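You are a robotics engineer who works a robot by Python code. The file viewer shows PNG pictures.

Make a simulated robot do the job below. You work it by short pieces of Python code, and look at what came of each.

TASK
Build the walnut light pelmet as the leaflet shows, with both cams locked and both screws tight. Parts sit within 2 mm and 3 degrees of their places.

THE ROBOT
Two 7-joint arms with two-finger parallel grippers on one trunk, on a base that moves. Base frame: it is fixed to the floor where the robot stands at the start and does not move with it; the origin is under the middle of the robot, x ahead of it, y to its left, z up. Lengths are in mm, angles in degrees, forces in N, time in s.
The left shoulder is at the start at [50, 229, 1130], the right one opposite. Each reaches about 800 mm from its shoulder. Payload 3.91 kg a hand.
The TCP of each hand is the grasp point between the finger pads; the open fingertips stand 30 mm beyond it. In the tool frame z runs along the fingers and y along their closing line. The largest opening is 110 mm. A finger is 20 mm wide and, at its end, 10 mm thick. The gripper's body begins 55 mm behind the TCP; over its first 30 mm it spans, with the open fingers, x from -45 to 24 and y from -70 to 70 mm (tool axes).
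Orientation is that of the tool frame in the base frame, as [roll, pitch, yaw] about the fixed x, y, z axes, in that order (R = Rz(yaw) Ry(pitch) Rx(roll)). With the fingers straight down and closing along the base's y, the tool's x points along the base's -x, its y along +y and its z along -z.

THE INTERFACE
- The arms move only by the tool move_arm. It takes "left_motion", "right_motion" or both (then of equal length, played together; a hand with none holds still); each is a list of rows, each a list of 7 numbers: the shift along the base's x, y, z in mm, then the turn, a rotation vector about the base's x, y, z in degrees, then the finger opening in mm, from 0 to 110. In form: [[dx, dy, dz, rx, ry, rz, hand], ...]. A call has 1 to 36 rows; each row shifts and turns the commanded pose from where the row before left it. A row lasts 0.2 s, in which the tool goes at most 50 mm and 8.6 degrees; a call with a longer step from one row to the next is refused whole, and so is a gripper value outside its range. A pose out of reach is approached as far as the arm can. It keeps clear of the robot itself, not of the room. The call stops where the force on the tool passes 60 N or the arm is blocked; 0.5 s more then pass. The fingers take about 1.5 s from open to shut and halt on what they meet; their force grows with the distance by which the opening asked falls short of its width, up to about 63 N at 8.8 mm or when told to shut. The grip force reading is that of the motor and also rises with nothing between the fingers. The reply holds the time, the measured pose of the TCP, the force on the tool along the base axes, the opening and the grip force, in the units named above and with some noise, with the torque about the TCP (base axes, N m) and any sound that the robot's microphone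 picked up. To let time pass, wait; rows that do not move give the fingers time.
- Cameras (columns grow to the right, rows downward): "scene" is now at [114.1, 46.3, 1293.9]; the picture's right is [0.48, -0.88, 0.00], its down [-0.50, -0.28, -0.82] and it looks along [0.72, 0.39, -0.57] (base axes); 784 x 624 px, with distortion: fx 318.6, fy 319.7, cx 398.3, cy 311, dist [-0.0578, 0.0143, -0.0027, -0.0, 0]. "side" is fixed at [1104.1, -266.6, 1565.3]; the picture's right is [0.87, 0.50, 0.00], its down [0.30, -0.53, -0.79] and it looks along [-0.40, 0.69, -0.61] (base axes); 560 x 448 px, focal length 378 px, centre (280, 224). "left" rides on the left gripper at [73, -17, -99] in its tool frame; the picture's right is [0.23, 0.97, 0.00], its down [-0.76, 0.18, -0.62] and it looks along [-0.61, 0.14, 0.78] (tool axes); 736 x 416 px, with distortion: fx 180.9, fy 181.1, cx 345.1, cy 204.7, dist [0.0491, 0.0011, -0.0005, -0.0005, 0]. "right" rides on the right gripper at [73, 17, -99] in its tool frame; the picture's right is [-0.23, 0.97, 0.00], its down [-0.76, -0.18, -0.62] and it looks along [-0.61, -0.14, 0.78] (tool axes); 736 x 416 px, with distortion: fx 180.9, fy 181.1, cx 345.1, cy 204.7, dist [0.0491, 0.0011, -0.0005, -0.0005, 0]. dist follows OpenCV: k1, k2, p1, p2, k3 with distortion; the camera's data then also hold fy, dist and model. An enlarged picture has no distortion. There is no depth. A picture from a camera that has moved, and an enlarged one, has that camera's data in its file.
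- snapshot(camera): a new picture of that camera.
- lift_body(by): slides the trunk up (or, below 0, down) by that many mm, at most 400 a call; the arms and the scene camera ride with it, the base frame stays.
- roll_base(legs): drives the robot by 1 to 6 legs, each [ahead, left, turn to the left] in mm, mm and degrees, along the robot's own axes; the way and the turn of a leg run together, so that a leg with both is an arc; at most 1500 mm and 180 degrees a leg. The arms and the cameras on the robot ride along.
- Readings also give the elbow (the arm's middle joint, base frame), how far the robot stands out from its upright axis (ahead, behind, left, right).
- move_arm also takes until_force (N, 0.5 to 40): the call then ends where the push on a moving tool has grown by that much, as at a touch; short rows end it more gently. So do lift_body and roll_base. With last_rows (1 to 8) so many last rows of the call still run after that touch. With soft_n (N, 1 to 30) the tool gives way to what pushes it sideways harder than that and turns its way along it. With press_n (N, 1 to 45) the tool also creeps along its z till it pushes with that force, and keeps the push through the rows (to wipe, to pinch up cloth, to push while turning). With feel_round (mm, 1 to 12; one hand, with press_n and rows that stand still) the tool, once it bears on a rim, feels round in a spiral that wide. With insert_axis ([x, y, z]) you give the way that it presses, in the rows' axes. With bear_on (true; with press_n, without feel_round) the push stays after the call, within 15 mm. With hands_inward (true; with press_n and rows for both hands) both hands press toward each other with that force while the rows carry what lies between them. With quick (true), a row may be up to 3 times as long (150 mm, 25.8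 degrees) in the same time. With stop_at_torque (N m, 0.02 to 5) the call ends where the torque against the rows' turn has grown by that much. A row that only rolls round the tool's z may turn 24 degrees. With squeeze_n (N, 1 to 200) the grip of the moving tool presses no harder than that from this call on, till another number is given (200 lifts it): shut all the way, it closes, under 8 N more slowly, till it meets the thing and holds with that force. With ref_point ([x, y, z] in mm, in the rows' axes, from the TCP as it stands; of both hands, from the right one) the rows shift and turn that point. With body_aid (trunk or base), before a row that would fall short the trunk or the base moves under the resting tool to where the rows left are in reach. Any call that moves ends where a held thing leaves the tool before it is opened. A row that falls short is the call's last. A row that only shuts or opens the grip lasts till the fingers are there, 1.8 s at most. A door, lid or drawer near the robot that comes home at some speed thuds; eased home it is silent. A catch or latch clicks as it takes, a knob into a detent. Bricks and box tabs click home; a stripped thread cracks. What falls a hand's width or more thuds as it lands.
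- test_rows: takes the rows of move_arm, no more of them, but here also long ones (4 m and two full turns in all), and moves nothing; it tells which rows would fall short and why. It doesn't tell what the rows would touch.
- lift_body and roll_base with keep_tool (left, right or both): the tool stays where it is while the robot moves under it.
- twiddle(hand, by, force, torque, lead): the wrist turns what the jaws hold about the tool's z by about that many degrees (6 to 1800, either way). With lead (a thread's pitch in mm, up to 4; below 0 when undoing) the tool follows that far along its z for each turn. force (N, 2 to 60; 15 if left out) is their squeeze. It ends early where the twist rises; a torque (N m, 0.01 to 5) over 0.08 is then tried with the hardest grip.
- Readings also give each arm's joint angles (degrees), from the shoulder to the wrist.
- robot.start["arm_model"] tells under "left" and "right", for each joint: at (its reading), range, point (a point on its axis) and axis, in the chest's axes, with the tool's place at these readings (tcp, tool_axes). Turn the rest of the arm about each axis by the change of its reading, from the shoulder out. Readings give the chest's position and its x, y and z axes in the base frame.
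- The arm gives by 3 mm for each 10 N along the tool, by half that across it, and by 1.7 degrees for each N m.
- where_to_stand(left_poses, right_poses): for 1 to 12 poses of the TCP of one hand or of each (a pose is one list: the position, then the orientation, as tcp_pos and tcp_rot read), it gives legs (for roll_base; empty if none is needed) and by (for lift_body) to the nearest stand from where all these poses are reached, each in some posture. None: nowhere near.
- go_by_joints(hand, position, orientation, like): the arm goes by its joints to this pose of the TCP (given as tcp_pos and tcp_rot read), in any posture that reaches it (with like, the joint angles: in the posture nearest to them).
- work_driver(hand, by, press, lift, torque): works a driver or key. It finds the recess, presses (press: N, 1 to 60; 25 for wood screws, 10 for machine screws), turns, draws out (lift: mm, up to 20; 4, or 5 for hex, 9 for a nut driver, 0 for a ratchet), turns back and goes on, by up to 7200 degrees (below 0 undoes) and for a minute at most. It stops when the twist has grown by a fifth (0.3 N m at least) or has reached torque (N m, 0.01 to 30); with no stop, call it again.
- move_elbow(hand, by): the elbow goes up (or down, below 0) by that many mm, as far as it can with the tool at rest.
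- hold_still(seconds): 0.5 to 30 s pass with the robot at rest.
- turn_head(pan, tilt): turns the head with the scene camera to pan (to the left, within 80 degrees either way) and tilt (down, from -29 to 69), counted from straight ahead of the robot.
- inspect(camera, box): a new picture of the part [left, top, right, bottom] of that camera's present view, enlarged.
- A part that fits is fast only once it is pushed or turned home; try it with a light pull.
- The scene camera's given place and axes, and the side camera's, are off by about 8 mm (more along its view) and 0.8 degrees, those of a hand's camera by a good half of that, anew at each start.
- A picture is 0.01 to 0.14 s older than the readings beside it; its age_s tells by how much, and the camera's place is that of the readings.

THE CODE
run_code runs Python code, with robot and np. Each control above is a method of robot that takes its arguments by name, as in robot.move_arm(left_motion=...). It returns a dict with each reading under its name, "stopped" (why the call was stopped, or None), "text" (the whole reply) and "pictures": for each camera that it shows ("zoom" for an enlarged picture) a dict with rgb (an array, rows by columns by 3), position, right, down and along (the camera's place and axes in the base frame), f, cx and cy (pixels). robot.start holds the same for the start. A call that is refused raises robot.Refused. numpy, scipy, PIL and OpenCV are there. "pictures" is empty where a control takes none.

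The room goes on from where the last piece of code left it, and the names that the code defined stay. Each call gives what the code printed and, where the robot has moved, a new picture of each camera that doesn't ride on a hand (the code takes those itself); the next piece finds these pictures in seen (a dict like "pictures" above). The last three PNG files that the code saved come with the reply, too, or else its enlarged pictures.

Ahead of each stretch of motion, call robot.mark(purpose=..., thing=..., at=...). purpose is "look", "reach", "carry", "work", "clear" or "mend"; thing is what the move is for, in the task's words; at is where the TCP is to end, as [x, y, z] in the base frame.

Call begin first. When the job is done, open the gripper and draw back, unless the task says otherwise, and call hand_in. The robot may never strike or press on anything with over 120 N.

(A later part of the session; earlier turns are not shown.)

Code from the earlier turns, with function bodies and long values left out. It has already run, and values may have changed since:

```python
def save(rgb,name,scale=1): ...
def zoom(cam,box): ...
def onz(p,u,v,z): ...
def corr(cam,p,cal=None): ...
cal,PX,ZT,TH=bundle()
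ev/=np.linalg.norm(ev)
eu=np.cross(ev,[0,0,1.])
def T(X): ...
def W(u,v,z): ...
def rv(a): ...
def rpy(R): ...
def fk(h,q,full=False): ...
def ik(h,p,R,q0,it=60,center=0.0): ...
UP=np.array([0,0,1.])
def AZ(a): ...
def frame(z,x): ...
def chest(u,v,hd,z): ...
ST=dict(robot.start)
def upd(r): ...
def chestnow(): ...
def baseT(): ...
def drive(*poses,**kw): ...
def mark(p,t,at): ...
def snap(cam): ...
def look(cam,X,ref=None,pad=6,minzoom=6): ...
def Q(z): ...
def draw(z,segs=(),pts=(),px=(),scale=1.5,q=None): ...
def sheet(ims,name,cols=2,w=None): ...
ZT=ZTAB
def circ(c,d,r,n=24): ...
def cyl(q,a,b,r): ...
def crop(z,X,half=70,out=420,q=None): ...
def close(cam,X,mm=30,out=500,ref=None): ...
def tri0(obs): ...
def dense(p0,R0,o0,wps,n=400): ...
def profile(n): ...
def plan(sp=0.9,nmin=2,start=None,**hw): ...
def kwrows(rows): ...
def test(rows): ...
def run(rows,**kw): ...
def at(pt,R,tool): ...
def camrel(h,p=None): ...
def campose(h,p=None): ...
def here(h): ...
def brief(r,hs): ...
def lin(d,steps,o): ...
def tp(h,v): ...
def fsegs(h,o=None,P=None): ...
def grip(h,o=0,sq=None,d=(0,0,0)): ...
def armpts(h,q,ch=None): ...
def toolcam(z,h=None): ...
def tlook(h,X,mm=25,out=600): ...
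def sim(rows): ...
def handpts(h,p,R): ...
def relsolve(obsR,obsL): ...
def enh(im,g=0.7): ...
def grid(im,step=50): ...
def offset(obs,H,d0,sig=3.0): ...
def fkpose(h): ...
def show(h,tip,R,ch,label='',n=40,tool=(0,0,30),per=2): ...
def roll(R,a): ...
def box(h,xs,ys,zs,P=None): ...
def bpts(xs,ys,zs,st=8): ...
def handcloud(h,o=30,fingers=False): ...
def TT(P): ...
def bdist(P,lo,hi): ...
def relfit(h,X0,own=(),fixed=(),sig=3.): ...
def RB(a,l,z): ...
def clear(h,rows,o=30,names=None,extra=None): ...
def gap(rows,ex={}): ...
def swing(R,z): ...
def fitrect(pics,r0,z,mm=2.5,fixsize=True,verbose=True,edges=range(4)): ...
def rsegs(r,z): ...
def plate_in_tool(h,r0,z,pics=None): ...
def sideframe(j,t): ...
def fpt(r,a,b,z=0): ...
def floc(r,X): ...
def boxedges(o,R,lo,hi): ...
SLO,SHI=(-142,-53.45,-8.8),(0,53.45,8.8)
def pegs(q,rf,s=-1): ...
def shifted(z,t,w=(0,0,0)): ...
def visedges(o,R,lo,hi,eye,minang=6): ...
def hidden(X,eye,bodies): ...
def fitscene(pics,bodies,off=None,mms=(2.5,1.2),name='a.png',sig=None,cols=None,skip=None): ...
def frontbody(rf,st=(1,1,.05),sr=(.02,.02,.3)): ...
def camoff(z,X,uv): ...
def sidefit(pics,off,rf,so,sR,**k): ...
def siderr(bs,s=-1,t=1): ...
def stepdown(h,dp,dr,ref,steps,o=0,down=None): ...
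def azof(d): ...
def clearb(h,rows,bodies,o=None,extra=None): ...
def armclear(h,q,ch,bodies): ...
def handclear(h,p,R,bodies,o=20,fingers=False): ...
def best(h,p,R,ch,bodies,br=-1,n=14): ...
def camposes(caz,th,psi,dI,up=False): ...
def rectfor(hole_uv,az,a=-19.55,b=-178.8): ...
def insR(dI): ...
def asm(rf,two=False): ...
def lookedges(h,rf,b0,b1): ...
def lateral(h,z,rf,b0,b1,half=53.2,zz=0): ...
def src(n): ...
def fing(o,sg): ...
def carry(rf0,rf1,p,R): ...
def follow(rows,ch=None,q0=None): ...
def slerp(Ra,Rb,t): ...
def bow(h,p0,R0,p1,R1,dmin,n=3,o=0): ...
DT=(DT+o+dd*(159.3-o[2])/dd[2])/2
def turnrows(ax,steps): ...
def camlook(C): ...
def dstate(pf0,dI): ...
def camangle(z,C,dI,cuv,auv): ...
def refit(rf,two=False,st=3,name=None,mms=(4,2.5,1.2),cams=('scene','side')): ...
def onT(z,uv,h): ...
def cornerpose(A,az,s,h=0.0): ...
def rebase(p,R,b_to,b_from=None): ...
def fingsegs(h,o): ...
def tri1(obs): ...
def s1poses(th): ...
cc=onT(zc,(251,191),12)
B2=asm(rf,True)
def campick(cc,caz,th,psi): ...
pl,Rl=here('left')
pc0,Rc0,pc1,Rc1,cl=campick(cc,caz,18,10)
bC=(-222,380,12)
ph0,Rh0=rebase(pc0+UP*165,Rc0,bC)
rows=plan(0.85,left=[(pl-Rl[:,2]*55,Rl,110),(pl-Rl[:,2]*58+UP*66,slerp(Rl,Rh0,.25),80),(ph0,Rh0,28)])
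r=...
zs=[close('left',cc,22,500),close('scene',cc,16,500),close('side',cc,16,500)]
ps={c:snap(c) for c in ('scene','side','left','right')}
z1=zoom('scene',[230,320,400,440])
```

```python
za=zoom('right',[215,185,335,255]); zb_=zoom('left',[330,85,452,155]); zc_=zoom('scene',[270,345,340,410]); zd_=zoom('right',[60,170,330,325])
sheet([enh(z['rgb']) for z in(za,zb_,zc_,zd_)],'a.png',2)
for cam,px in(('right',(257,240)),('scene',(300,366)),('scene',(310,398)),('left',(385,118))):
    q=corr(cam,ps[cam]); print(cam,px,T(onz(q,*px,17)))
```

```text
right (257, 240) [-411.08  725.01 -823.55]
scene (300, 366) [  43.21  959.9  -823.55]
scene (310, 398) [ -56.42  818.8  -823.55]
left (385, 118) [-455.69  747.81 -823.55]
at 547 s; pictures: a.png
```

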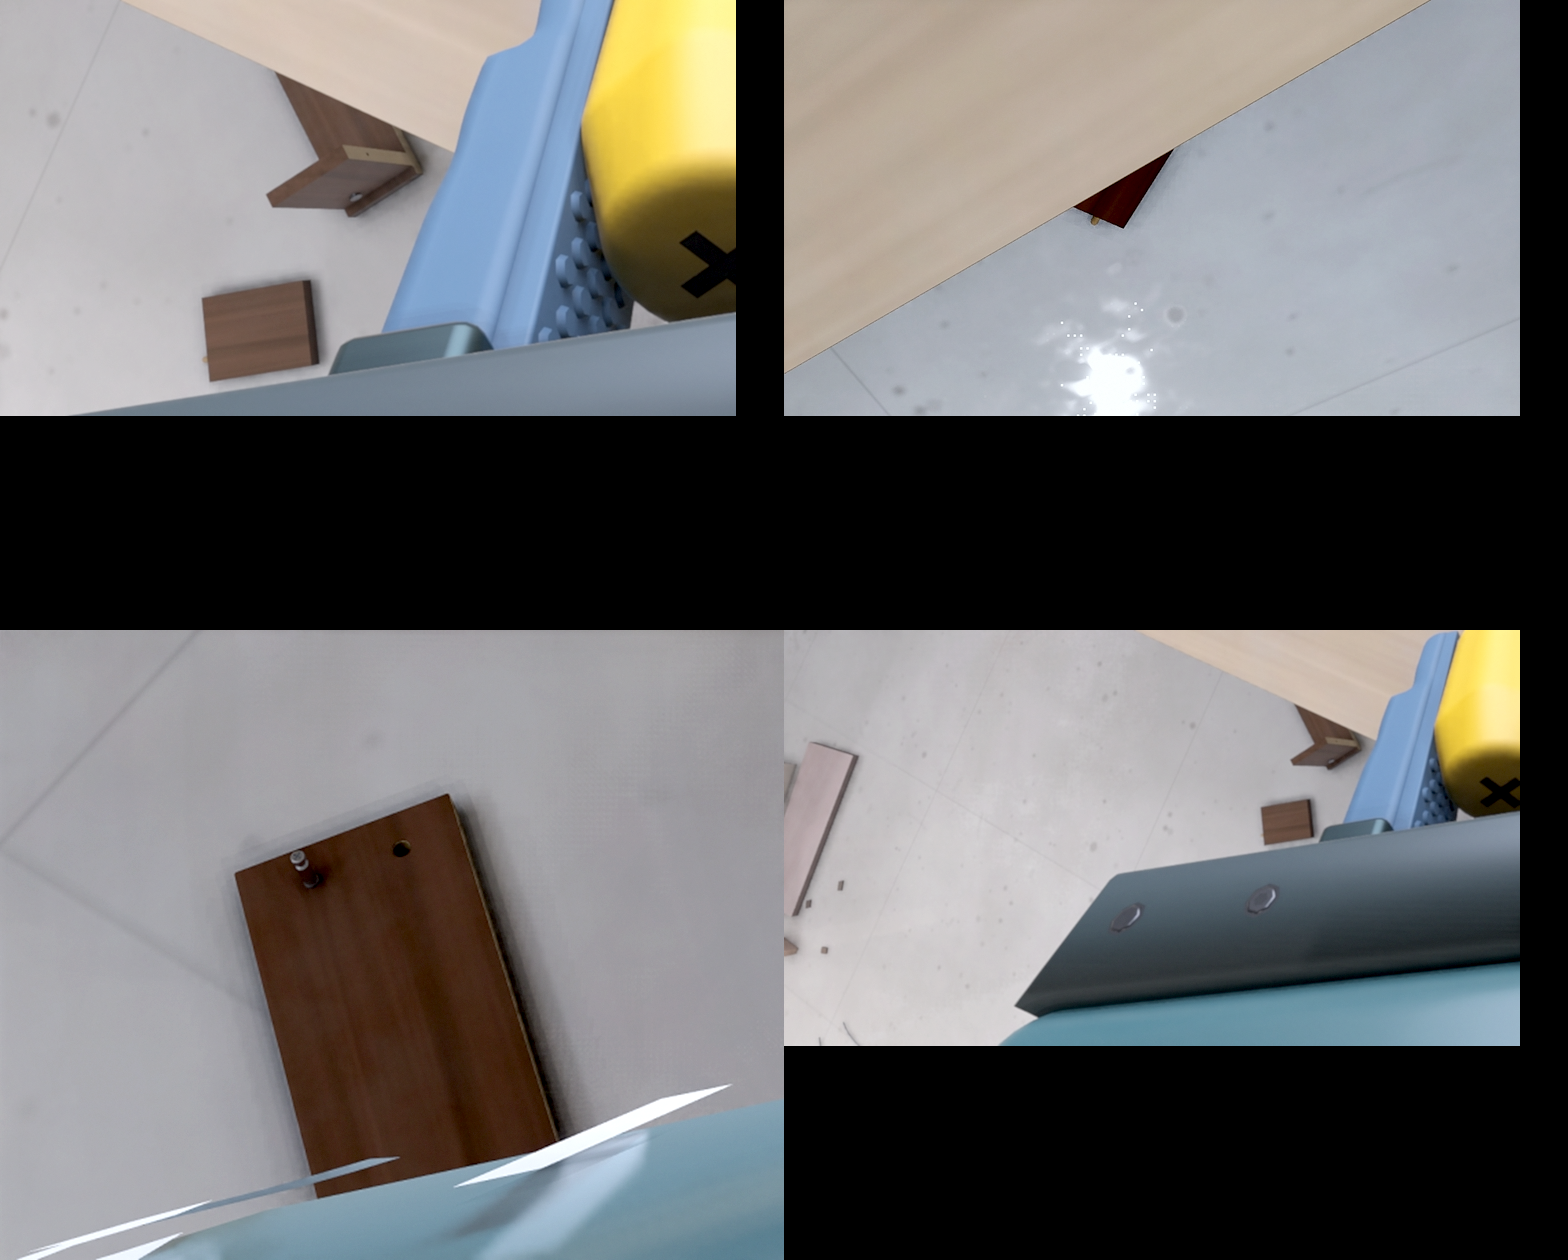

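```python
for z,c in((za,'right'),(zb_,'left'),(zc_,'scene'),(zd_,'right')): z['cam']=c
FL=-ZT
c1=onz(Q(zc_),236,244,17.6); c2=onz(Q(zc_),450,165,17.6); c3=onz(Q(zc_),555,505,17.6); print(T(c1),T(c2),np.linalg.norm(c1-c2),azof(c2-c3))
baz_=azof(c2-c3); cen=(c1+c2)/2-AZ(baz_)*200
def floorasm(cen,baz_):
    a=AZ(baz_-90); b=AZ(baz_); o=np.array([cen[0],cen[1],17.6])
    return {'front':dict(o=o,R=np.array([a,b,UP]).T,lo=(-52.9,-199.5,-TH),hi=(52.9,199.5,0),st=np.array([8,8,.5]),sr=np.array([.1,.1,2])),
            'side':dict(o=o-b*178.8,R=sideframe(-UP,a),lo=SLO,hi=SHI,st=(8,8,.5),sr=1.)}
BF=floorasm(cen,baz_); print(T(BF['side']['o']))
for px in((266,193),(341,145),(346,147)): print('S2 top',T(onz(Q(za),*px,159.6)))
S1c=[onz(Q(za),*px,17.6) for px in((203,298),(303,281),(311,363),(210,380))]; print([T(x) for x in S1c])
sheet([draw(dict(z,rgb=enh(z['rgb'])),[(b['o']+b['R']@p0,b['o']+b['R']@p1) for b in BF.values() for p0,p1 in visedges(b['o'],b['R'],b['lo'],b['hi'],Q(z)['position'],0)],scale=1) for z in(za,zc_)],'a.png',2)
p,R,P,A=fk('left',[0,0,0,2,0,0,0],True); print(np.round(P),np.round(p),np.linalg.norm(P[5]-P[1]),np.linalg.norm(p-P[5]))
```

```text
[  -1.54  991.72 -822.95] [  83.65  928.83 -822.95] 105.88862262307082 53.80042402065904
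[-182.66  654.6  -822.95]
S2 top [-222.4   693.8  -680.95]
S2 top [-138.21  632.02 -680.95]
S2 top [-137.91  625.42 -680.95]
[array([-411.94,  809.96, -822.95]), array([-336.63,  691.4 , -822.95]), array([-423.07,  637.45, -822.95]), array([-499.6 ,  755.34, -822.95])]
[[  50.  165.    0.]
 [  50.  229.    0.]
 [  50.  229.  -93.]
 [  70.  229. -310.]
 [  53.  229. -407.]
 [  60.  229. -611.]
 [  62.  229. -666.]] [  67.  229. -800.] 610.6510914462008 190.00006000069757
at 547 s; pictures: a.png
```

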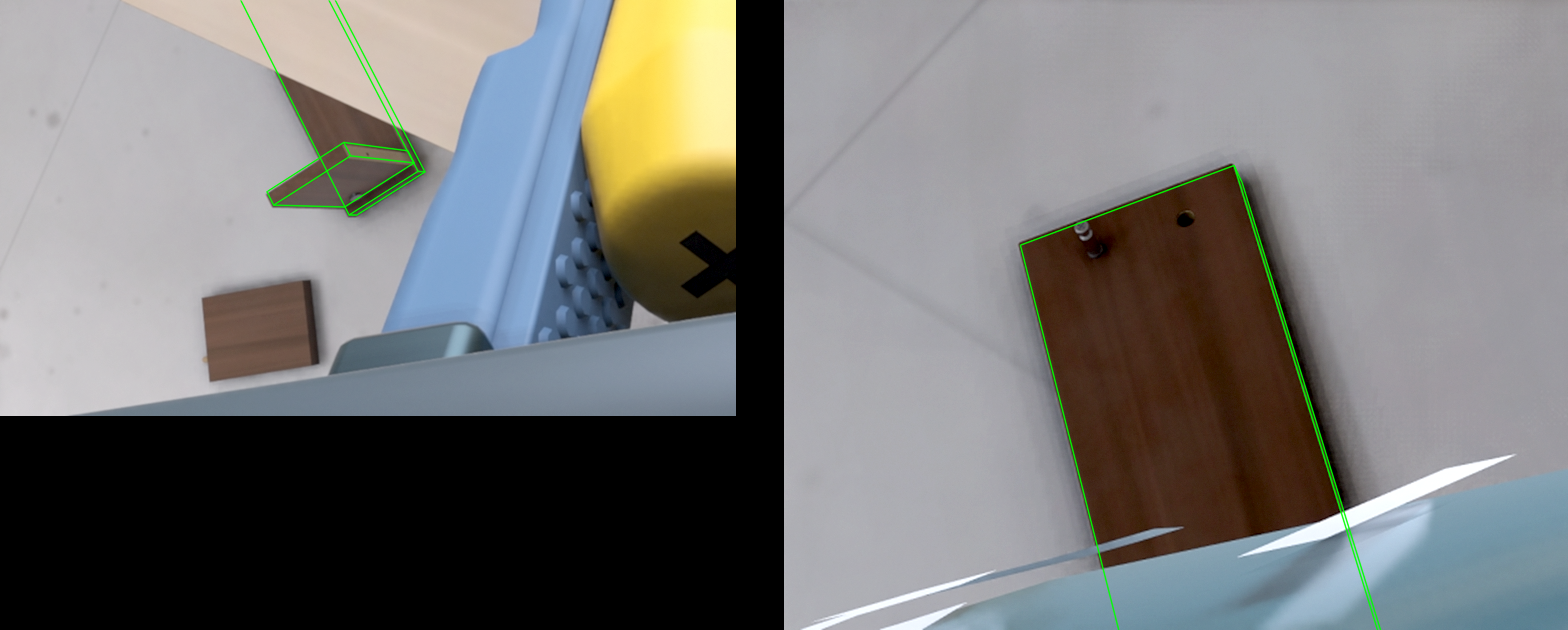

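```python
gS=BF['side']['o']+UP*(142-28)
print(T(gS),gS[2])
def cont(h,q,steps,n=12,pr=True):
    "steps: (base(u,v,hd,z), p, R); follows them by small steps"
    q=np.array(q,float); prev=None
    for b,p,R in steps:
        if prev is not None:
            for t in np.linspace(0,1,n+1)[1:]:
                c,Rc=chest(*(np.array(prev[0])*(1-t)+np.array(b)*t)); q,e=ik(h,Rc.T@(prev[1]*(1-t)+p*t-c),Rc.T@slerp(prev[2],R,t),q)
            if pr: print('  ',np.round(q),'e%.1f'%e,'el',np.round(armpts(h,q,(c,Rc))['elbow']))
        prev=(b,p,R)
    return q
pl,Rl=here('left'); b0=(*baseT(),ST['chest position'][2]); bF=(-400,290,10)
Rf=frame(-UP,AZ(baz_-90)); print(azof(Rl[:,0]))
def onb(b,a,l,z):
    c,s=np.cos(np.radians(b[2])),np.sin(np.radians(b[2])); p=W(b[0]+a*c-l*s,b[1]+a*s+l*c,0); p[2]=z; return p
pa=gS+UP*(150+400); p0,R0=rebase(pa,Rf,bF)
steps=[(b0,pl,Rl),(b0,p0+UP*200,R0),((*bF,b0[3]),pa+UP*200,Rf),((*bF,800),pa-UP*200,Rf),((*bF,800),gS,Rf),((*bF,800),gS+UP*150-eu*80,rv(UP*15)@Rf),((*bF,1197),gS+UP*547-eu*80,rv(UP*15)@Rf),
 ((*bF,1197),W(-200,660,220),rv(UP*15)@Rf),((*bF,1197),W(-80,620,220),rv(UP*-50)@Rf),((*bF,1197),W(20,640,220),rv(UP*-120)@Rf),((*bF,1197),W(80,650,220),rv(UP*-171)@Rf)]
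cont('left',ST['left_joint angles'],steps)
print(robot.where_to_stand(left_poses=[[*gS.tolist(),*[float(x) for x in rpy(Rf)]]])['text'])
```

```text
[-182.66  654.6  -708.95] 131.6
-48.87874593326402
   [-13.  58.  -3. 134.  56. -99. 172.] e0.0 el [-530.  644.  193.]
   [ -13.   58.   -3.  134.   56. -100.  172.] e0.0 el [-453.  780.  192.]
   [-13.  58.  -3. 134.  55. -99. 172.] e0.0 el [-454.  779. -206.]
   [ -2.  28. -29.  64.  30. -52. 148.] e0.0 el [-408.  660. -320.]
   [-32.  42. -10. 112.  30. -69. 172.] e0.0 el [-533.  708. -247.]
   [-32.  42. -10. 112.  30. -69. 172.] e0.0 el [-533.  708.  150.]
   [   8.   51.   25.  140.   84. -115.  172.] e68.7 el [-389.  774.  171.]
   [-31. 130.  29. 122. 116. -66. 131.] e0.0 el [-312.  773.  524.]
   [-50. 136.  44.  98. 116. -72.  52.] e0.0 el [-243.  760.  494.]
   [-61. 141.  53.  81. 116. -77.  -5.] e0.0 el [-200.  742.  469.]
legs: [[150.0, 75.0, 0.0], [0.0, 0.0, -15.0]]
by: -400.0
at 547 s; pictures: scene, side
```

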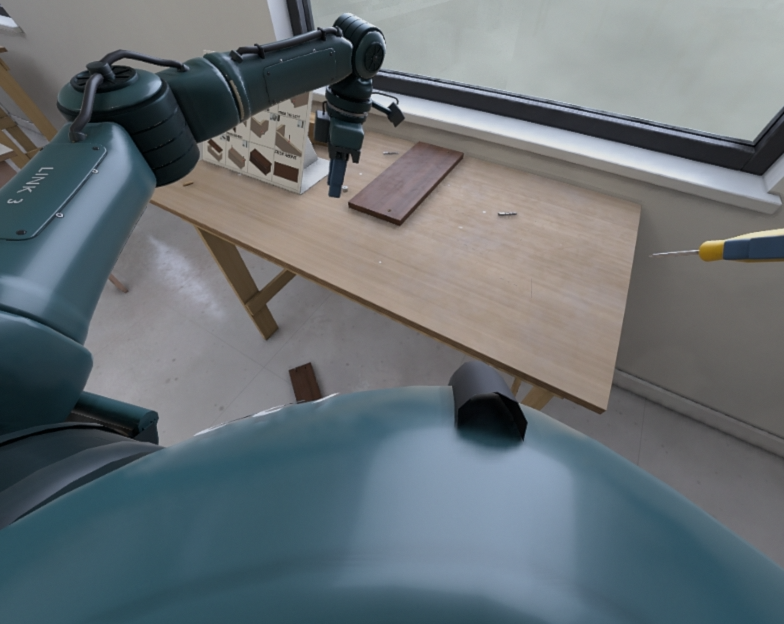

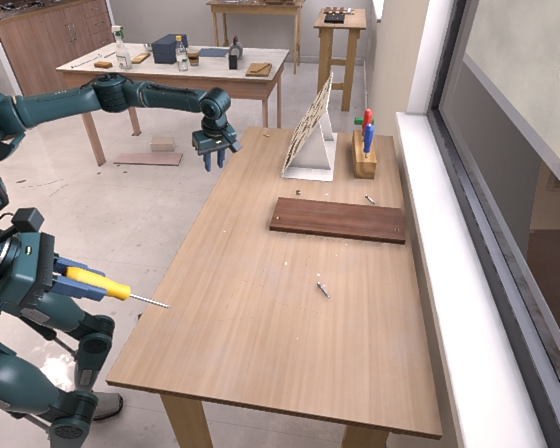

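```python
Rf=frame(-UP,AZ(baz_+90)); bF=(-400,290,10)
pa=gS+UP*(130+397); p0,R0=rebase(pa,Rf,bF)
rf4=rectfor((45,468),152,a=-19.6,b=187.6); gT=fpt(rf4,0,-178.8,114); RT_=rv(UP*(242-360-baz_))@Rf; print(T(gT),azof(RT_[:,0]))
pm=(pl+p0)/2+UP*110
steps=[(b0,pl,Rl),(b0,W(-110,560,170),frame(-UP,AZ(250))),(b0,p0,R0),((*bF,b0[3]),pa,Rf),((*bF,800),pa-UP*397,Rf),((*bF,800),gS,Rf),((*bF,800),gS+UP*130-eu*80+ev*20,rv(UP*15)@Rf),((*bF,1197),gS+UP*527-eu*80+ev*20,rv(UP*15)@Rf),
 ((*bF,1197),W(-190,730,190),rv(UP*20)@Rf),((*bF,1197),W(-130,690,210),rv(UP*-30)@Rf),((*bF,1197),W(-20,660,210),rv(UP*-90)@Rf),((*bF,1197),W(80,650,210),rv(UP*-171)@Rf),((-290,450,0,1197),gT+UP*60,RT_),((-290,450,0,1197),gT,RT_)]
q=cont('left',ST['left_joint angles'],steps)
```

```text
[199.71 800.71 131.57] -27.99999999999999
   [ 90.  65. -89. 114.  90. -91. 102.] e0.0 el [-375.  702.  356.]
   [  54.   58. -118.   99.   48.  -40.   20.] e0.0 el [-379.  682.  245.]
   [  54.   58. -118.   99.   48.  -40.   20.] e0.0 el [-298.  799.  245.]
   [  54.   58. -118.   99.   48.  -40.   20.] e0.0 el [-298.  799. -152.]
   [  41.   38. -119.   64.   57.  -24.   14.] e0.0 el [-266.  728. -240.]
   [  42.   69. -113.  106.   35.  -38.   38.] e0.0 el [-359.  816. -142.]
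   [  42.   69. -113.  106.   35.  -38.   38.] e0.0 el [-359.  816.  255.]
   [ 82. 100. -78. 131.  94. -93.   6.] e0.0 el [-476.  823.  365.]
   [ 85.  83. -75. 126.  95. -98. -33.] e0.0 el [-390.  835.  356.]
   [  85.   62.  -76.  107.   91. -100.  -91.] e0.0 el [-274.  812.  348.]
   [ 105.   49. -105.   86.   98.  -87. -172.] e52.4 el [-221.  779.  408.]
   [ 104.   61. -105.   93.   95.  -88. -172.] e26.2 el [-78. 942. 392.]
   [  99.   61. -108.   93.   92.  -80. -172.] e19.5 el [-75. 942. 375.]
at 547 s; pictures: none, as the robot has not moved
```

```python
q=corr('right',ps['right'])
for px in((598,192),(556,300),(402,140),(560,302),(735,388)): print(px,T(onz(q,*px,0)))
q=corr('scene',ps['scene'])
for px in((612,385),(783,462)): print(px,T(onz(q,*px,0)))
rf4=rectfor((45,170),152,a=-19.6,b=187.6); gT=fpt(rf4,0,-178.8,114); print(rf4,T(gT),[np.round(T(fpt(rf4,a,b))[:2]) for a in(-53.5,53.5) for b in(-200,200)])
bG=(-330,320,-8)
steps=[(b0,pl,Rl),(b0,W(-110,560,170),frame(-UP,AZ(250))),(b0,p0,R0),((*bF,b0[3]),pa,Rf),((*bF,800),pa-UP*397,Rf),((*bF,800),gS,Rf),((*bF,800),gS+UP*130-eu*80+ev*20,rv(UP*15)@Rf),((*bF,1197),gS+UP*527-eu*80+ev*20,rv(UP*15)@Rf),
 ((*bF,1197),W(-190,730,190),rv(UP*20)@Rf),((*bF,1197),W(-130,690,210),rv(UP*-30)@Rf),((*bF,1197),W(-20,630,210),rv(UP*-90)@Rf),((*bF,1197),W(60,560,210),rv(UP*-150)@Rf),((*bG,1197),gT+UP*70,RT_),((*bG,1197),gT,RT_)]
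q=cont('left',ST['left_joint angles'],steps)
```

```text
(598, 192) [  667.38 -1039.6   -840.55]
(556, 300) [   42.22 -1051.1   -840.55]
(402, 140) [ 644.73   24.73 -840.55]
(560, 302) [   40.74 -1068.36  -840.55]
(735, 388) [   -3.72 -1645.54  -840.55]
(612, 385) [ 672.99 -341.65 -840.55]
(783, 462) [  655.56 -1009.98  -840.55]
[ 115.77  344.84    2.65  105.46 -398.95] [199.71 502.71 131.57] [array([257., 496.]), array([ 69., 143.]), array([162., 547.]), array([-25., 193.])]
   [ 90.  65. -89. 114.  90. -91. 102.] e0.0 el [-375.  702.  356.]
   [  54.   58. -118.   99.   48.  -40.   20.] e0.0 el [-379.  682.  245.]
   [  54.   58. -118.   99.   48.  -40.   20.] e0.0 el [-298.  799.  245.]
   [  54.   58. -118.   99.   48.  -40.   20.] e0.0 el [-298.  799. -152.]
   [  41.   38. -119.   64.   57.  -24.   14.] e0.0 el [-266.  728. -240.]
   [  42.   69. -113.  106.   35.  -38.   38.] e0.0 el [-359.  816. -142.]
   [  42.   69. -113.  106.   35.  -38.   38.] e0.0 el [-359.  816.  255.]
   [ 82. 100. -78. 131.  94. -93.   6.] e0.0 el [-476.  823.  365.]
   [ 85.  83. -75. 126.  95. -98. -33.] e0.0 el [-390.  835.  356.]
   [  86.   58.  -76.  109.   91. -100.  -86.] e0.0 el [-259.  805.  348.]
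   [  87.   39.  -79.   92.   88. -100. -144.] e0.0 el [-172.  745.  349.]
   [  86.   48.  -78.   92.   88.  -99. -156.] e0.0 el [  1. 724. 346.]
   [  79.   48.  -81.   92.   83.  -91. -156.] e0.0 el [ -2. 725. 319.]
at 547 s; pictures: none, as the robot has not moved
```

```python
bF=(-400,300,-18)
pa=gS+UP*(140+397); p0,R0=rebase(pa,Rf,bF); print(T(p0),azof(R0[:,0]))
rows=plan(0.95,left=[(W(-130,590,160),frame(-UP,AZ(265)),40),(W(-300,620,-20),frame(-UP,AZ(215)),50),(p0,R0,50)])
follow(rows); clear('left',rows,50,['table']); t=test(rows)
pr,Rr_=here('right'); x,Rx=rebase(pr,Rr_,baseT(),bF); print('right at the new stand',T(x),T(x+Rx@DT))
```

```text
[-443.08  579.18 -171.95] 179.03391995508838
   left [  95.   23.  -94.   55.   84. -105.  143.] 0.0 el [-188.  582.  379.]
   left [ 92.  52. -91.  96.  87. -97. 132.] 0.0 el [-305.  679.  364.]
   left [ 85.  76. -93. 119.  84. -84. 102.] 0.0 el [-435.  708.  347.]
   left [  72.   91. -104.  126.   70.  -64.   69.] 0.0 el [-516.  698.  347.]
   left [  56.   90. -121.  120.   42.  -38.   55.] 0.0 el [-518.  697.  337.]
   left [  42.   79. -128.  110.    9.  -28.   71.] 0.0 el [-485.  697.  291.]
   left [  42.   79. -128.  110.    9.  -28.   71.] 0.0 el [-485.  697.  291.]
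[('table', 173), ('table', 168), ('table', 161), ('table', 154), ('table', 148), ('table', 143), ('table', 143), ('table', 147), ('table', 154), ('table', 165), ('table', 182), ('table', 202), ('table', 220), ('table', 241), ('table', 264), ('table', 292), ('table', 322), ('table', 352), ('table', 378), ('table', 395), ('table', 399)]
test(21 rows): every row is in reach
right at the new stand [-110.82 -108.42  301.92] [   0.7  -114.74  188.48]
at 547 s; pictures: scene, side
```

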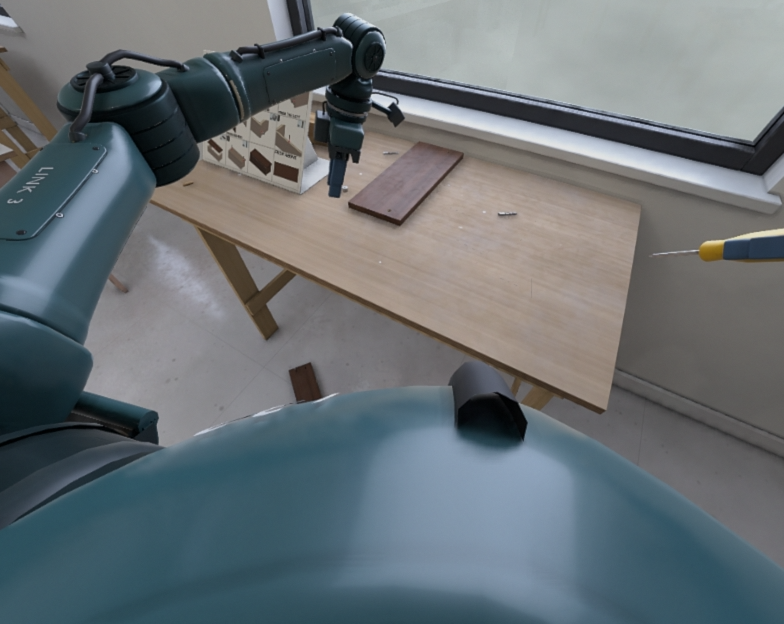

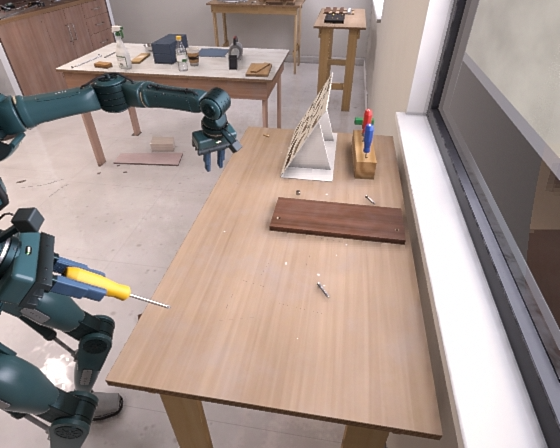

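```python
mark('mend','fallen front board with end piece',gS)
r=run(rows)
zl=snap('left'); save(zl['rgb'],'a.png',2)
```

```text
left T [-444.78  578.73 -173.36] read-cam [-0.78  0.18 -0.89] F [-0.02  0.22 -0.4 ] M [-0.03 -0.03  0.02] open 49.8 grip 0.0 q [36.9, 78.5, -123.4, 108.9, 8.6, -28.4, 70.8]
  t 551.6 stopped None chest z 1198.7 ["left joints allow a turn about the tool's z of: [250.0, -110.0]", 'stops so far: 3']
at 552 s; pictures: scene, side, a.png
```

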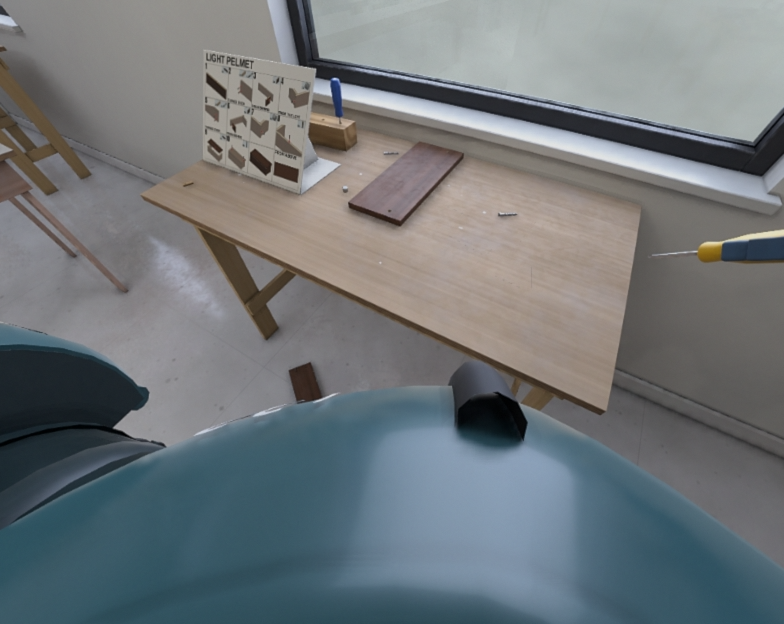

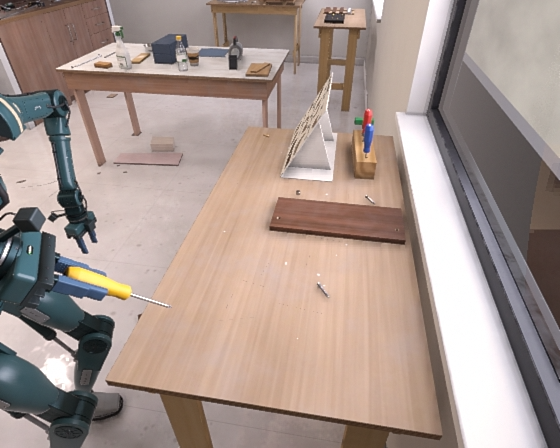

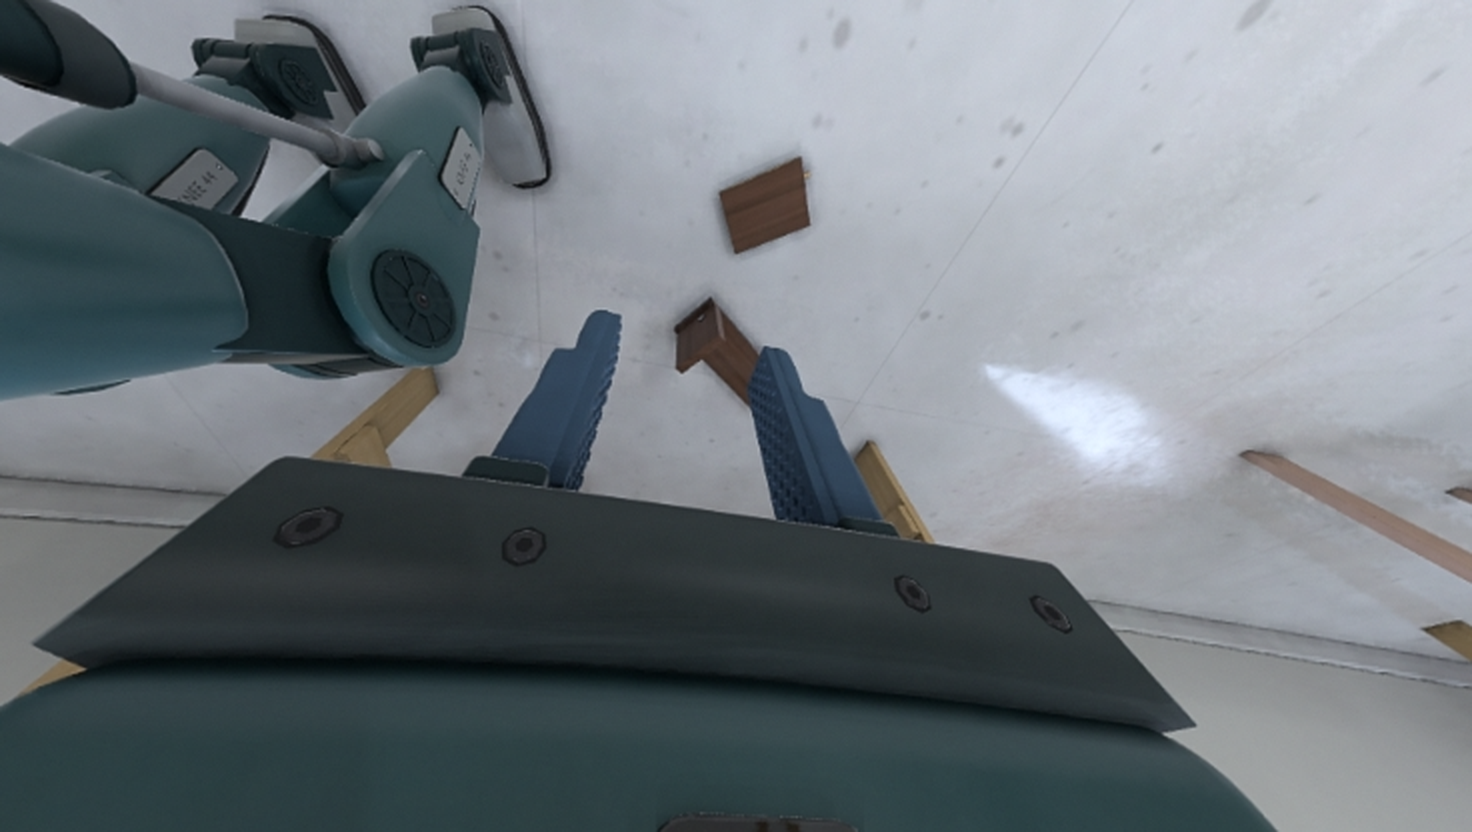

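```python
q=corr('left',zl)
for px in((274,85),(245,6),(265,94)): 
    x=T(onz(q,*px,5)); b=baseT(); d=x[:2]-b[:2]; c,s=np.cos(np.radians(b[2])),np.sin(np.radians(b[2])); print('foot',round(d[0]*c+d[1]*s),round(-d[0]*s+d[1]*c))
r=drive(bF)
if not r['stopped']:
    r=upd(robot.lift_body(by=-397)); brief(r,['left','right'])
    zl=snap('left'); save(zl['rgb'],'a.png',2)
```

```text
foot 81 165
foot -92 148
foot 104 125
drive [[ 15. 138. -35.]] -> [-398.87  294.88  -17.97] None
  left T [-183.36  653.75 -571.74] read-cam [-1.21 -1.22  1.7 ] F [0.72 0.47 0.2 ] M [ 0.01 -0.    0.02] open 49.8 grip 0.0 q [36.7, 78.1, -123.2, 108.5, 8.5, -28.2, 71.1]
  right T [-109.34 -111.78  -95.96] read-cam [ 0.79 -0.64  0.41] F [ 0.58 -0.44  0.  ] M [ 0.01  0.04 -0.03] open 26.8 grip 63.1 q [76.5, 90.9, -58.1, 137.7, -101.5, 64.4, 36.4]
  t 559.3 stopped None chest z 804.1 ['stops so far: 3']
at 559 s; pictures: scene, side, a.png
```

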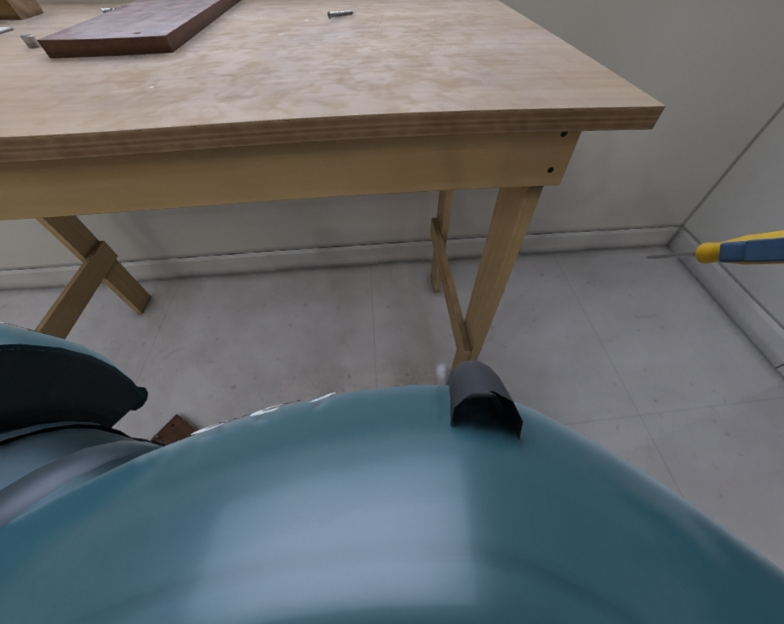

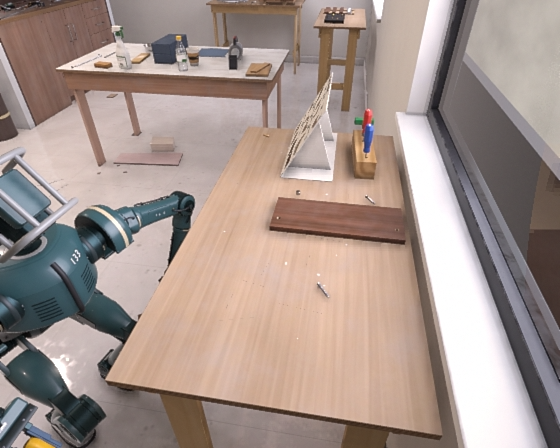

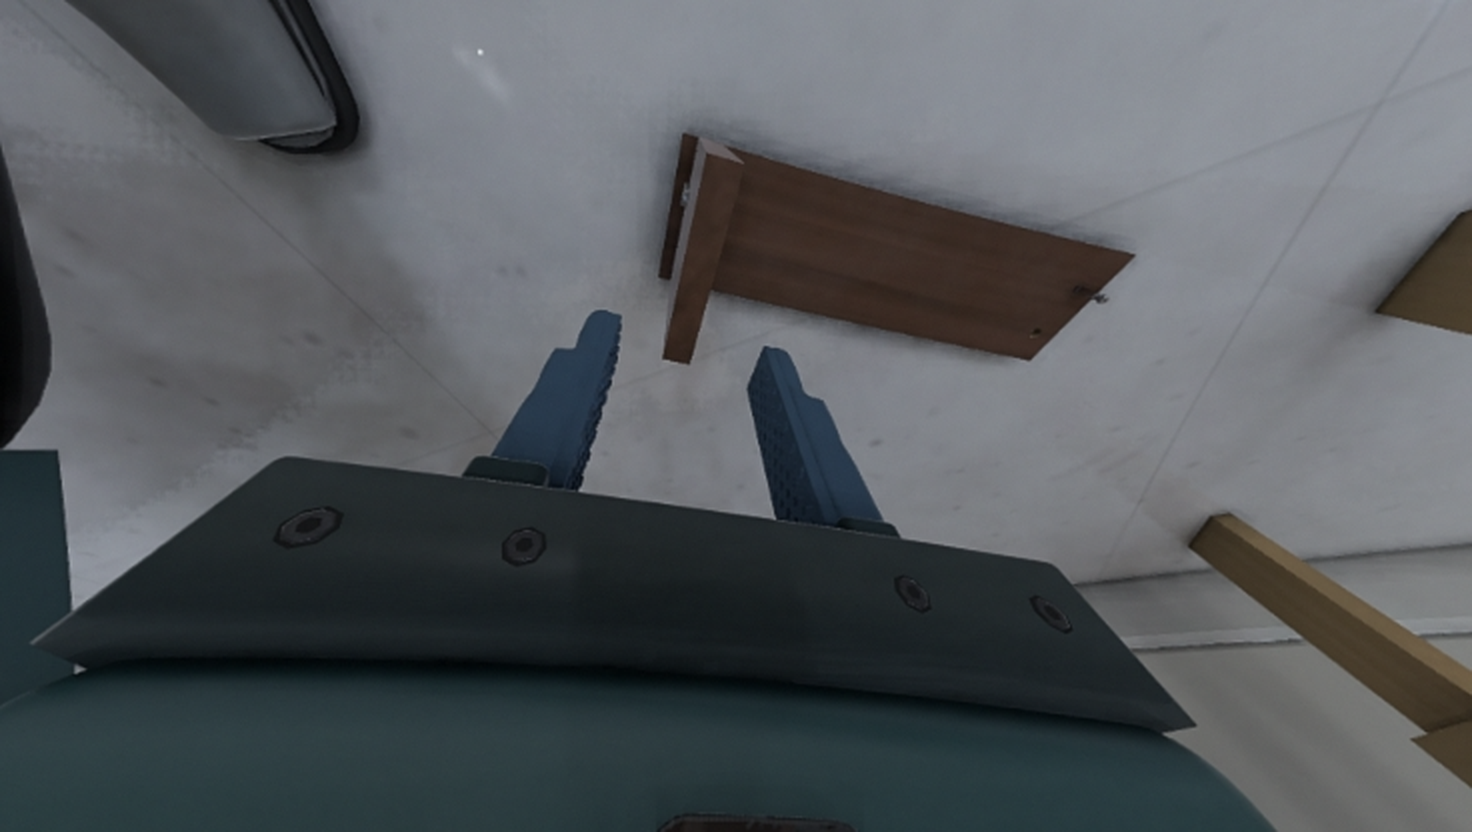

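```python
print(armpts('left',ST['left_joint angles']),T(ST['left_elbow']))
z=look('left',[BF['front']['o']+BF['front']['R']@np.array([a,b,zz]) for a in(-60,60) for b,zz in((-205,-18),(205,-18),(-180,145))],pad=8)
for b in BF.values(): b['st']=np.array([5,5,.3])
BFn=fitscene([z],BF,mms=(6,2.5,1.2),name='a.png')
sb=BFn['side']; gS=sb['o']+UP*(142-28); ba=azof(sb['R'][:,1])+90; print(T(gS),ba,azof(BFn['front']['R'][:,1]))
Rf=frame(-UP,AZ(ba+90))
rows=plan(0.7,nmin=5,left=[(gS+UP*65,Rf,50),(gS,Rf,50)]); follow(rows); clearb('left',rows,BFn); t=test(rows)
```

```text
{'elbow': array([-149.89,  773.4 , -107.39]), 'wrist': array([-183.98,  653.29, -380.93]), 'tip': array([-184.03,  652.81, -600.93]), 'cam': array([-248.63,  700.19, -461.  ])} [-149.41  773.82 -108.65]
edges 6 rms mm 0.0268290593371323
  front moved [ 0.62  2.85 -0.05 -0.02  0.   -0.04] +- [1.53 1.63 0.3  0.1  0.1  0.14]
  side moved [ 0.47  2.81 -0.   -0.23  0.08 -0.15] +- [2.29 2.48 0.3  0.93 0.91 0.38]
  cams [[-0.1, -0.5, 1.4]]
[-182.19  657.41 -708.95] 53.65172332569282 53.762012574650974
   left [  36.   77. -123.  107.    8.  -28.   72.] 0.0 el [-148.  771. -112.]
   left [  34.   74. -122.  104.    7.  -27.   75.] 0.0 el [-144.  765. -125.]
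   left [  31.   70. -121.   97.    4.  -25.   78.] 0.0 el [-139.  754. -147.]
   left [  28.   65. -120.   91.    2.  -22.   82.] 0.0 el [-138.  743. -169.]
   left [  25.   61. -118.   84.    1.  -20.   84.] 0.0 el [-140.  730. -191.]
   left [  23.   57. -116.   78.   -0.  -18.   86.] 0.0 el [-143.  719. -210.]
   left [  21.   55. -115.   74.   -1.  -16.   87.] 0.0 el [-147.  712. -221.]
   left [  21.   54. -115.   72.   -1.  -16.   87.] 0.0 el [-148.  709. -225.]
   left [  21.   54. -115.   72.   -1.  -16.   87.] 0.0 el [-148.  709. -225.]
s75 s59 s35 s16 s15 s15 s15 s15
test(8 rows): every row is in reach
at 559 s; pictures: scene, side, a.png
```

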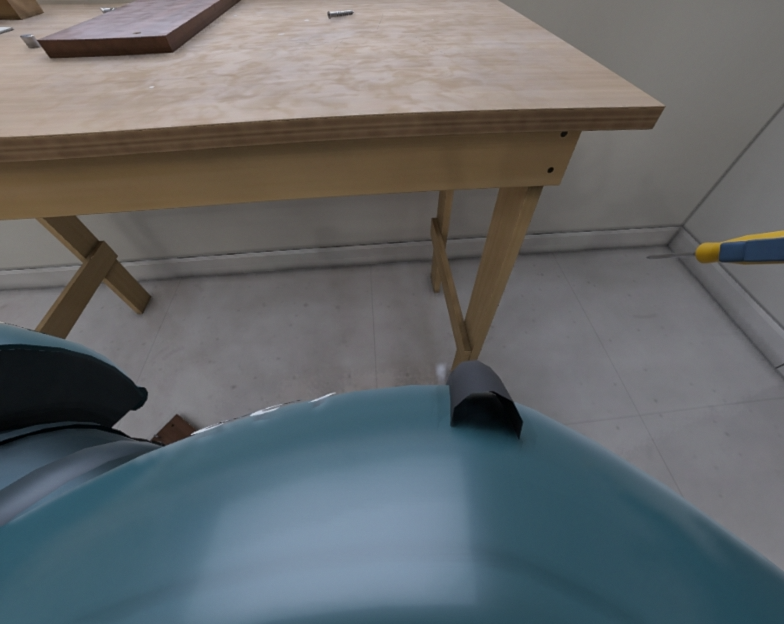

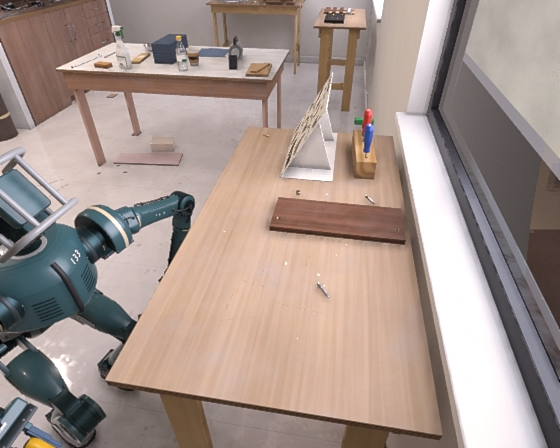

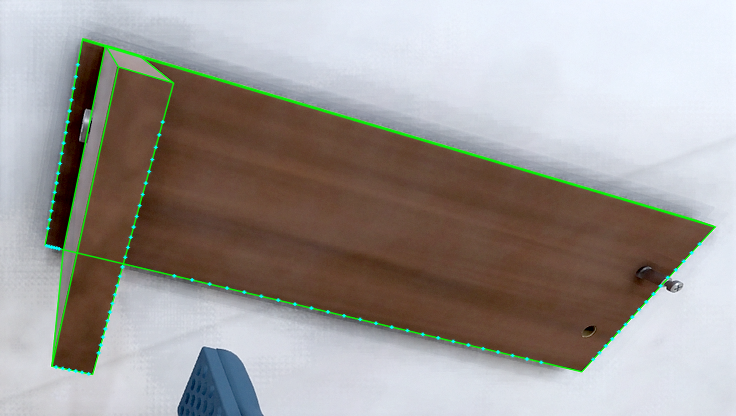

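```python
f=BFn['front']; Cc=f['o']+f['R']@np.array([-19.6,-187.6,24.1]); bb=f['R'][:,1]
z=close('left',Cc,20,800)
save(draw(dict(z,rgb=enh(z['rgb'])),circ(Cc,bb,7.5)+circ(Cc-bb*4,bb,7.5),scale=1),'a.png'); save(enh(z['rgb']),'b.png')
print((Q(z)['position']-Cc)@f['R'])
```

```text
[-44.47 -10.54 315.26]
at 559 s; pictures: a.png, b.png
```

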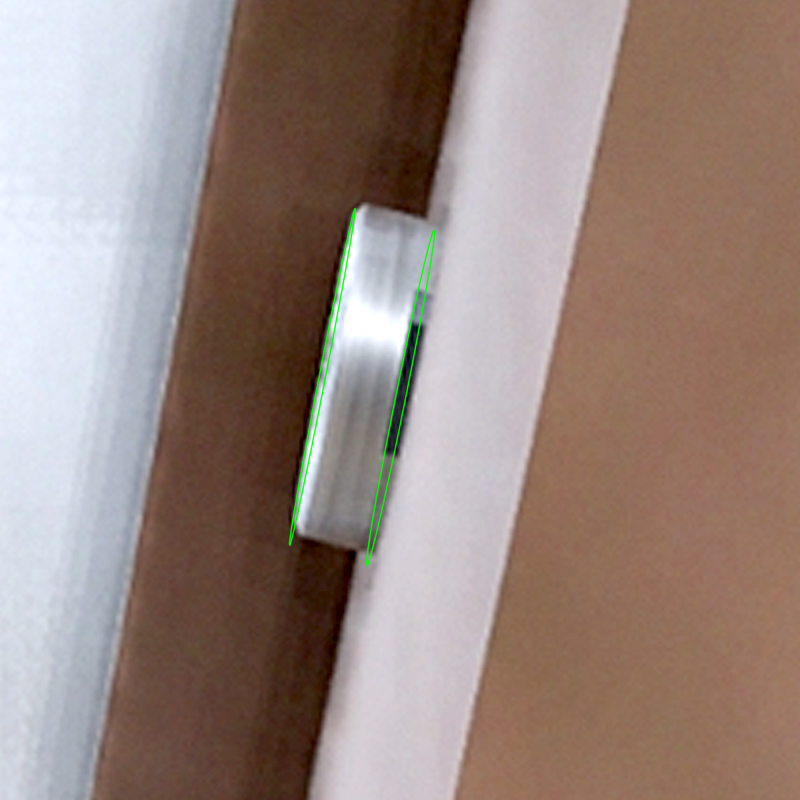

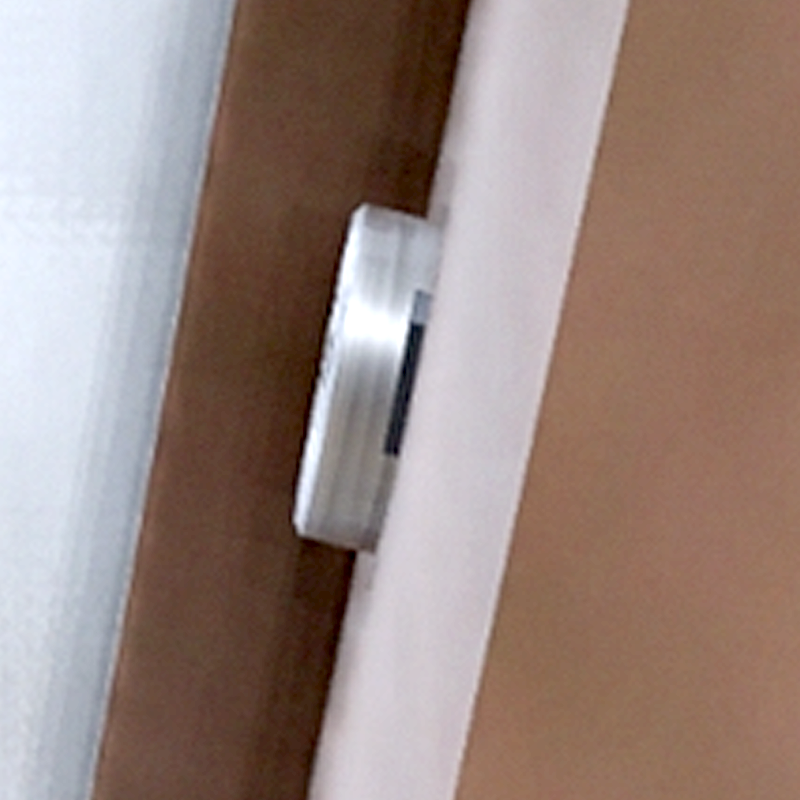

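```python
f=BFn['front']; gF=f['o']+f['R']@np.array([0,-47,0]); gF[2]=32.0; bz=azof(f['R'][:,1]); Rg=frame(-UP,AZ(bz)); print(T(gF))
bF2=(-338,385,-25)
for zc in(782,790): print(zc,best('left',gF,Rg,chest(*bF2,zc),BFn,0,12))
pl,Rl=here('left'); pr,Rr_=here('right')
x,Rx=rebase(pr,Rr_,baseT(),bF2); print('right',T(x),T(x+Rx@DT)); x,Rx=rebase(pl,Rl,baseT(),bF2); print('left',T(x),'elbow',T(rebase(np.array(ST['left_elbow']),Rl,baseT(),bF2)[0]))
print(robot.where_to_stand(left_poses=[[*gF.tolist(),*[float(x) for x in rpy(Rg)]]])['text'])
```

```text
[-104.22  763.83 -808.55]
782 m28 arm95 [8, 34, -118, 30, -113, -9, 126] el[-104, 705, -324]
790 m19 arm95 [-10, 26, -28, 22, -90, 18, 22] el[-171, 700, -332]
right [-100.59  -54.32  -95.96] [   9.32  -74.52 -209.35]
left [ -80.31  714.51 -571.74] elbow [ -31.91  829.52 -108.65]
legs: None
by: None
at 559 s; pictures: scene, side
```

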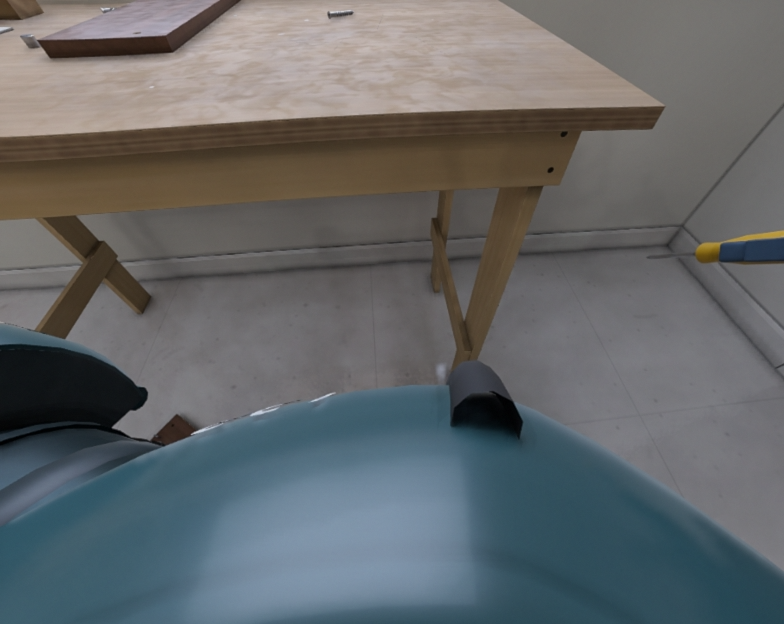

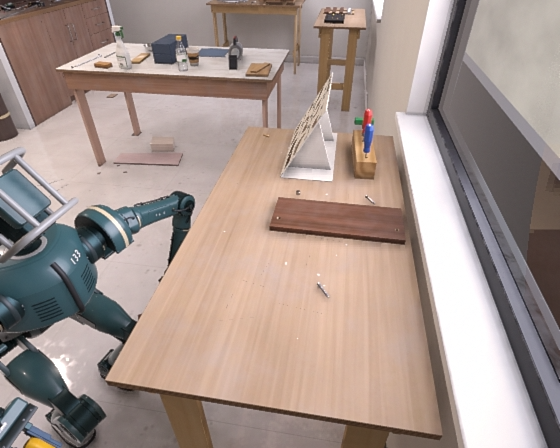

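```python
print(ST['trunk travel left (down, up)'])
r=upd(robot.lift_body(by=float(ST['trunk travel left (down, up)'][0]))); brief(r,['left'])
pl,Rl=here('left')
hv=gF.copy(); hv[2]=112; mid=gF.copy(); mid[2]=pl[2]-25
rows=plan(0.8,left=[(mid,slerp(Rl,Rg,.7),110),(hv,Rg,110)]); rows['left'][:,6]=110
follow(rows); clearb('left',rows,BFn); t=test(rows)
```

```text
[-22.0, 481.0]
  left T [-182.67  654.12 -593.16] read-cam [-0.28 -2.1   1.22] F [-0.74 -0.25  0.5 ] M [-0.02  0.01  0.  ] open 49.8 grip 0.1 q [37.1, 78.3, -123.5, 108.8, 8.6, -28.4, 70.9]
  t 560.2 stopped None chest z 781.3 ['stops so far: 3']
   left [  37.   78. -124.  108.    9.  -27.   70.] 0.0 el [-149.  772. -128.]
   left [  43.   79. -129.  102.   13.  -21.   50.] 0.0 el [-145.  771. -123.]
   left [  52.   77. -139.   95.   17.  -13.   29.] 0.0 el [-134.  766. -121.]
   left [  57.   74. -147.   86.   15.   -5.   15.] 0.0 el [-118.  756. -126.]
   left [  39.   66. -132.   70.    5.    2.    8.] 0.0 el [-120.  739. -175.]
   left [  23.   55. -117.   49.   -0.    9.   -2.] 0.0 el [-140.  709. -241.]
   left [  22.   54. -116.   47.   -0.    9.   -3.] 0.0 el [-142.  706. -246.]
s73 s67 s57 s51 s48 s45 s43 s47 s57 s69 s78 s86 s92 s88 s80 f68 f64
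test(17 rows): every row is in reach
at 560 s; pictures: scene, side
```

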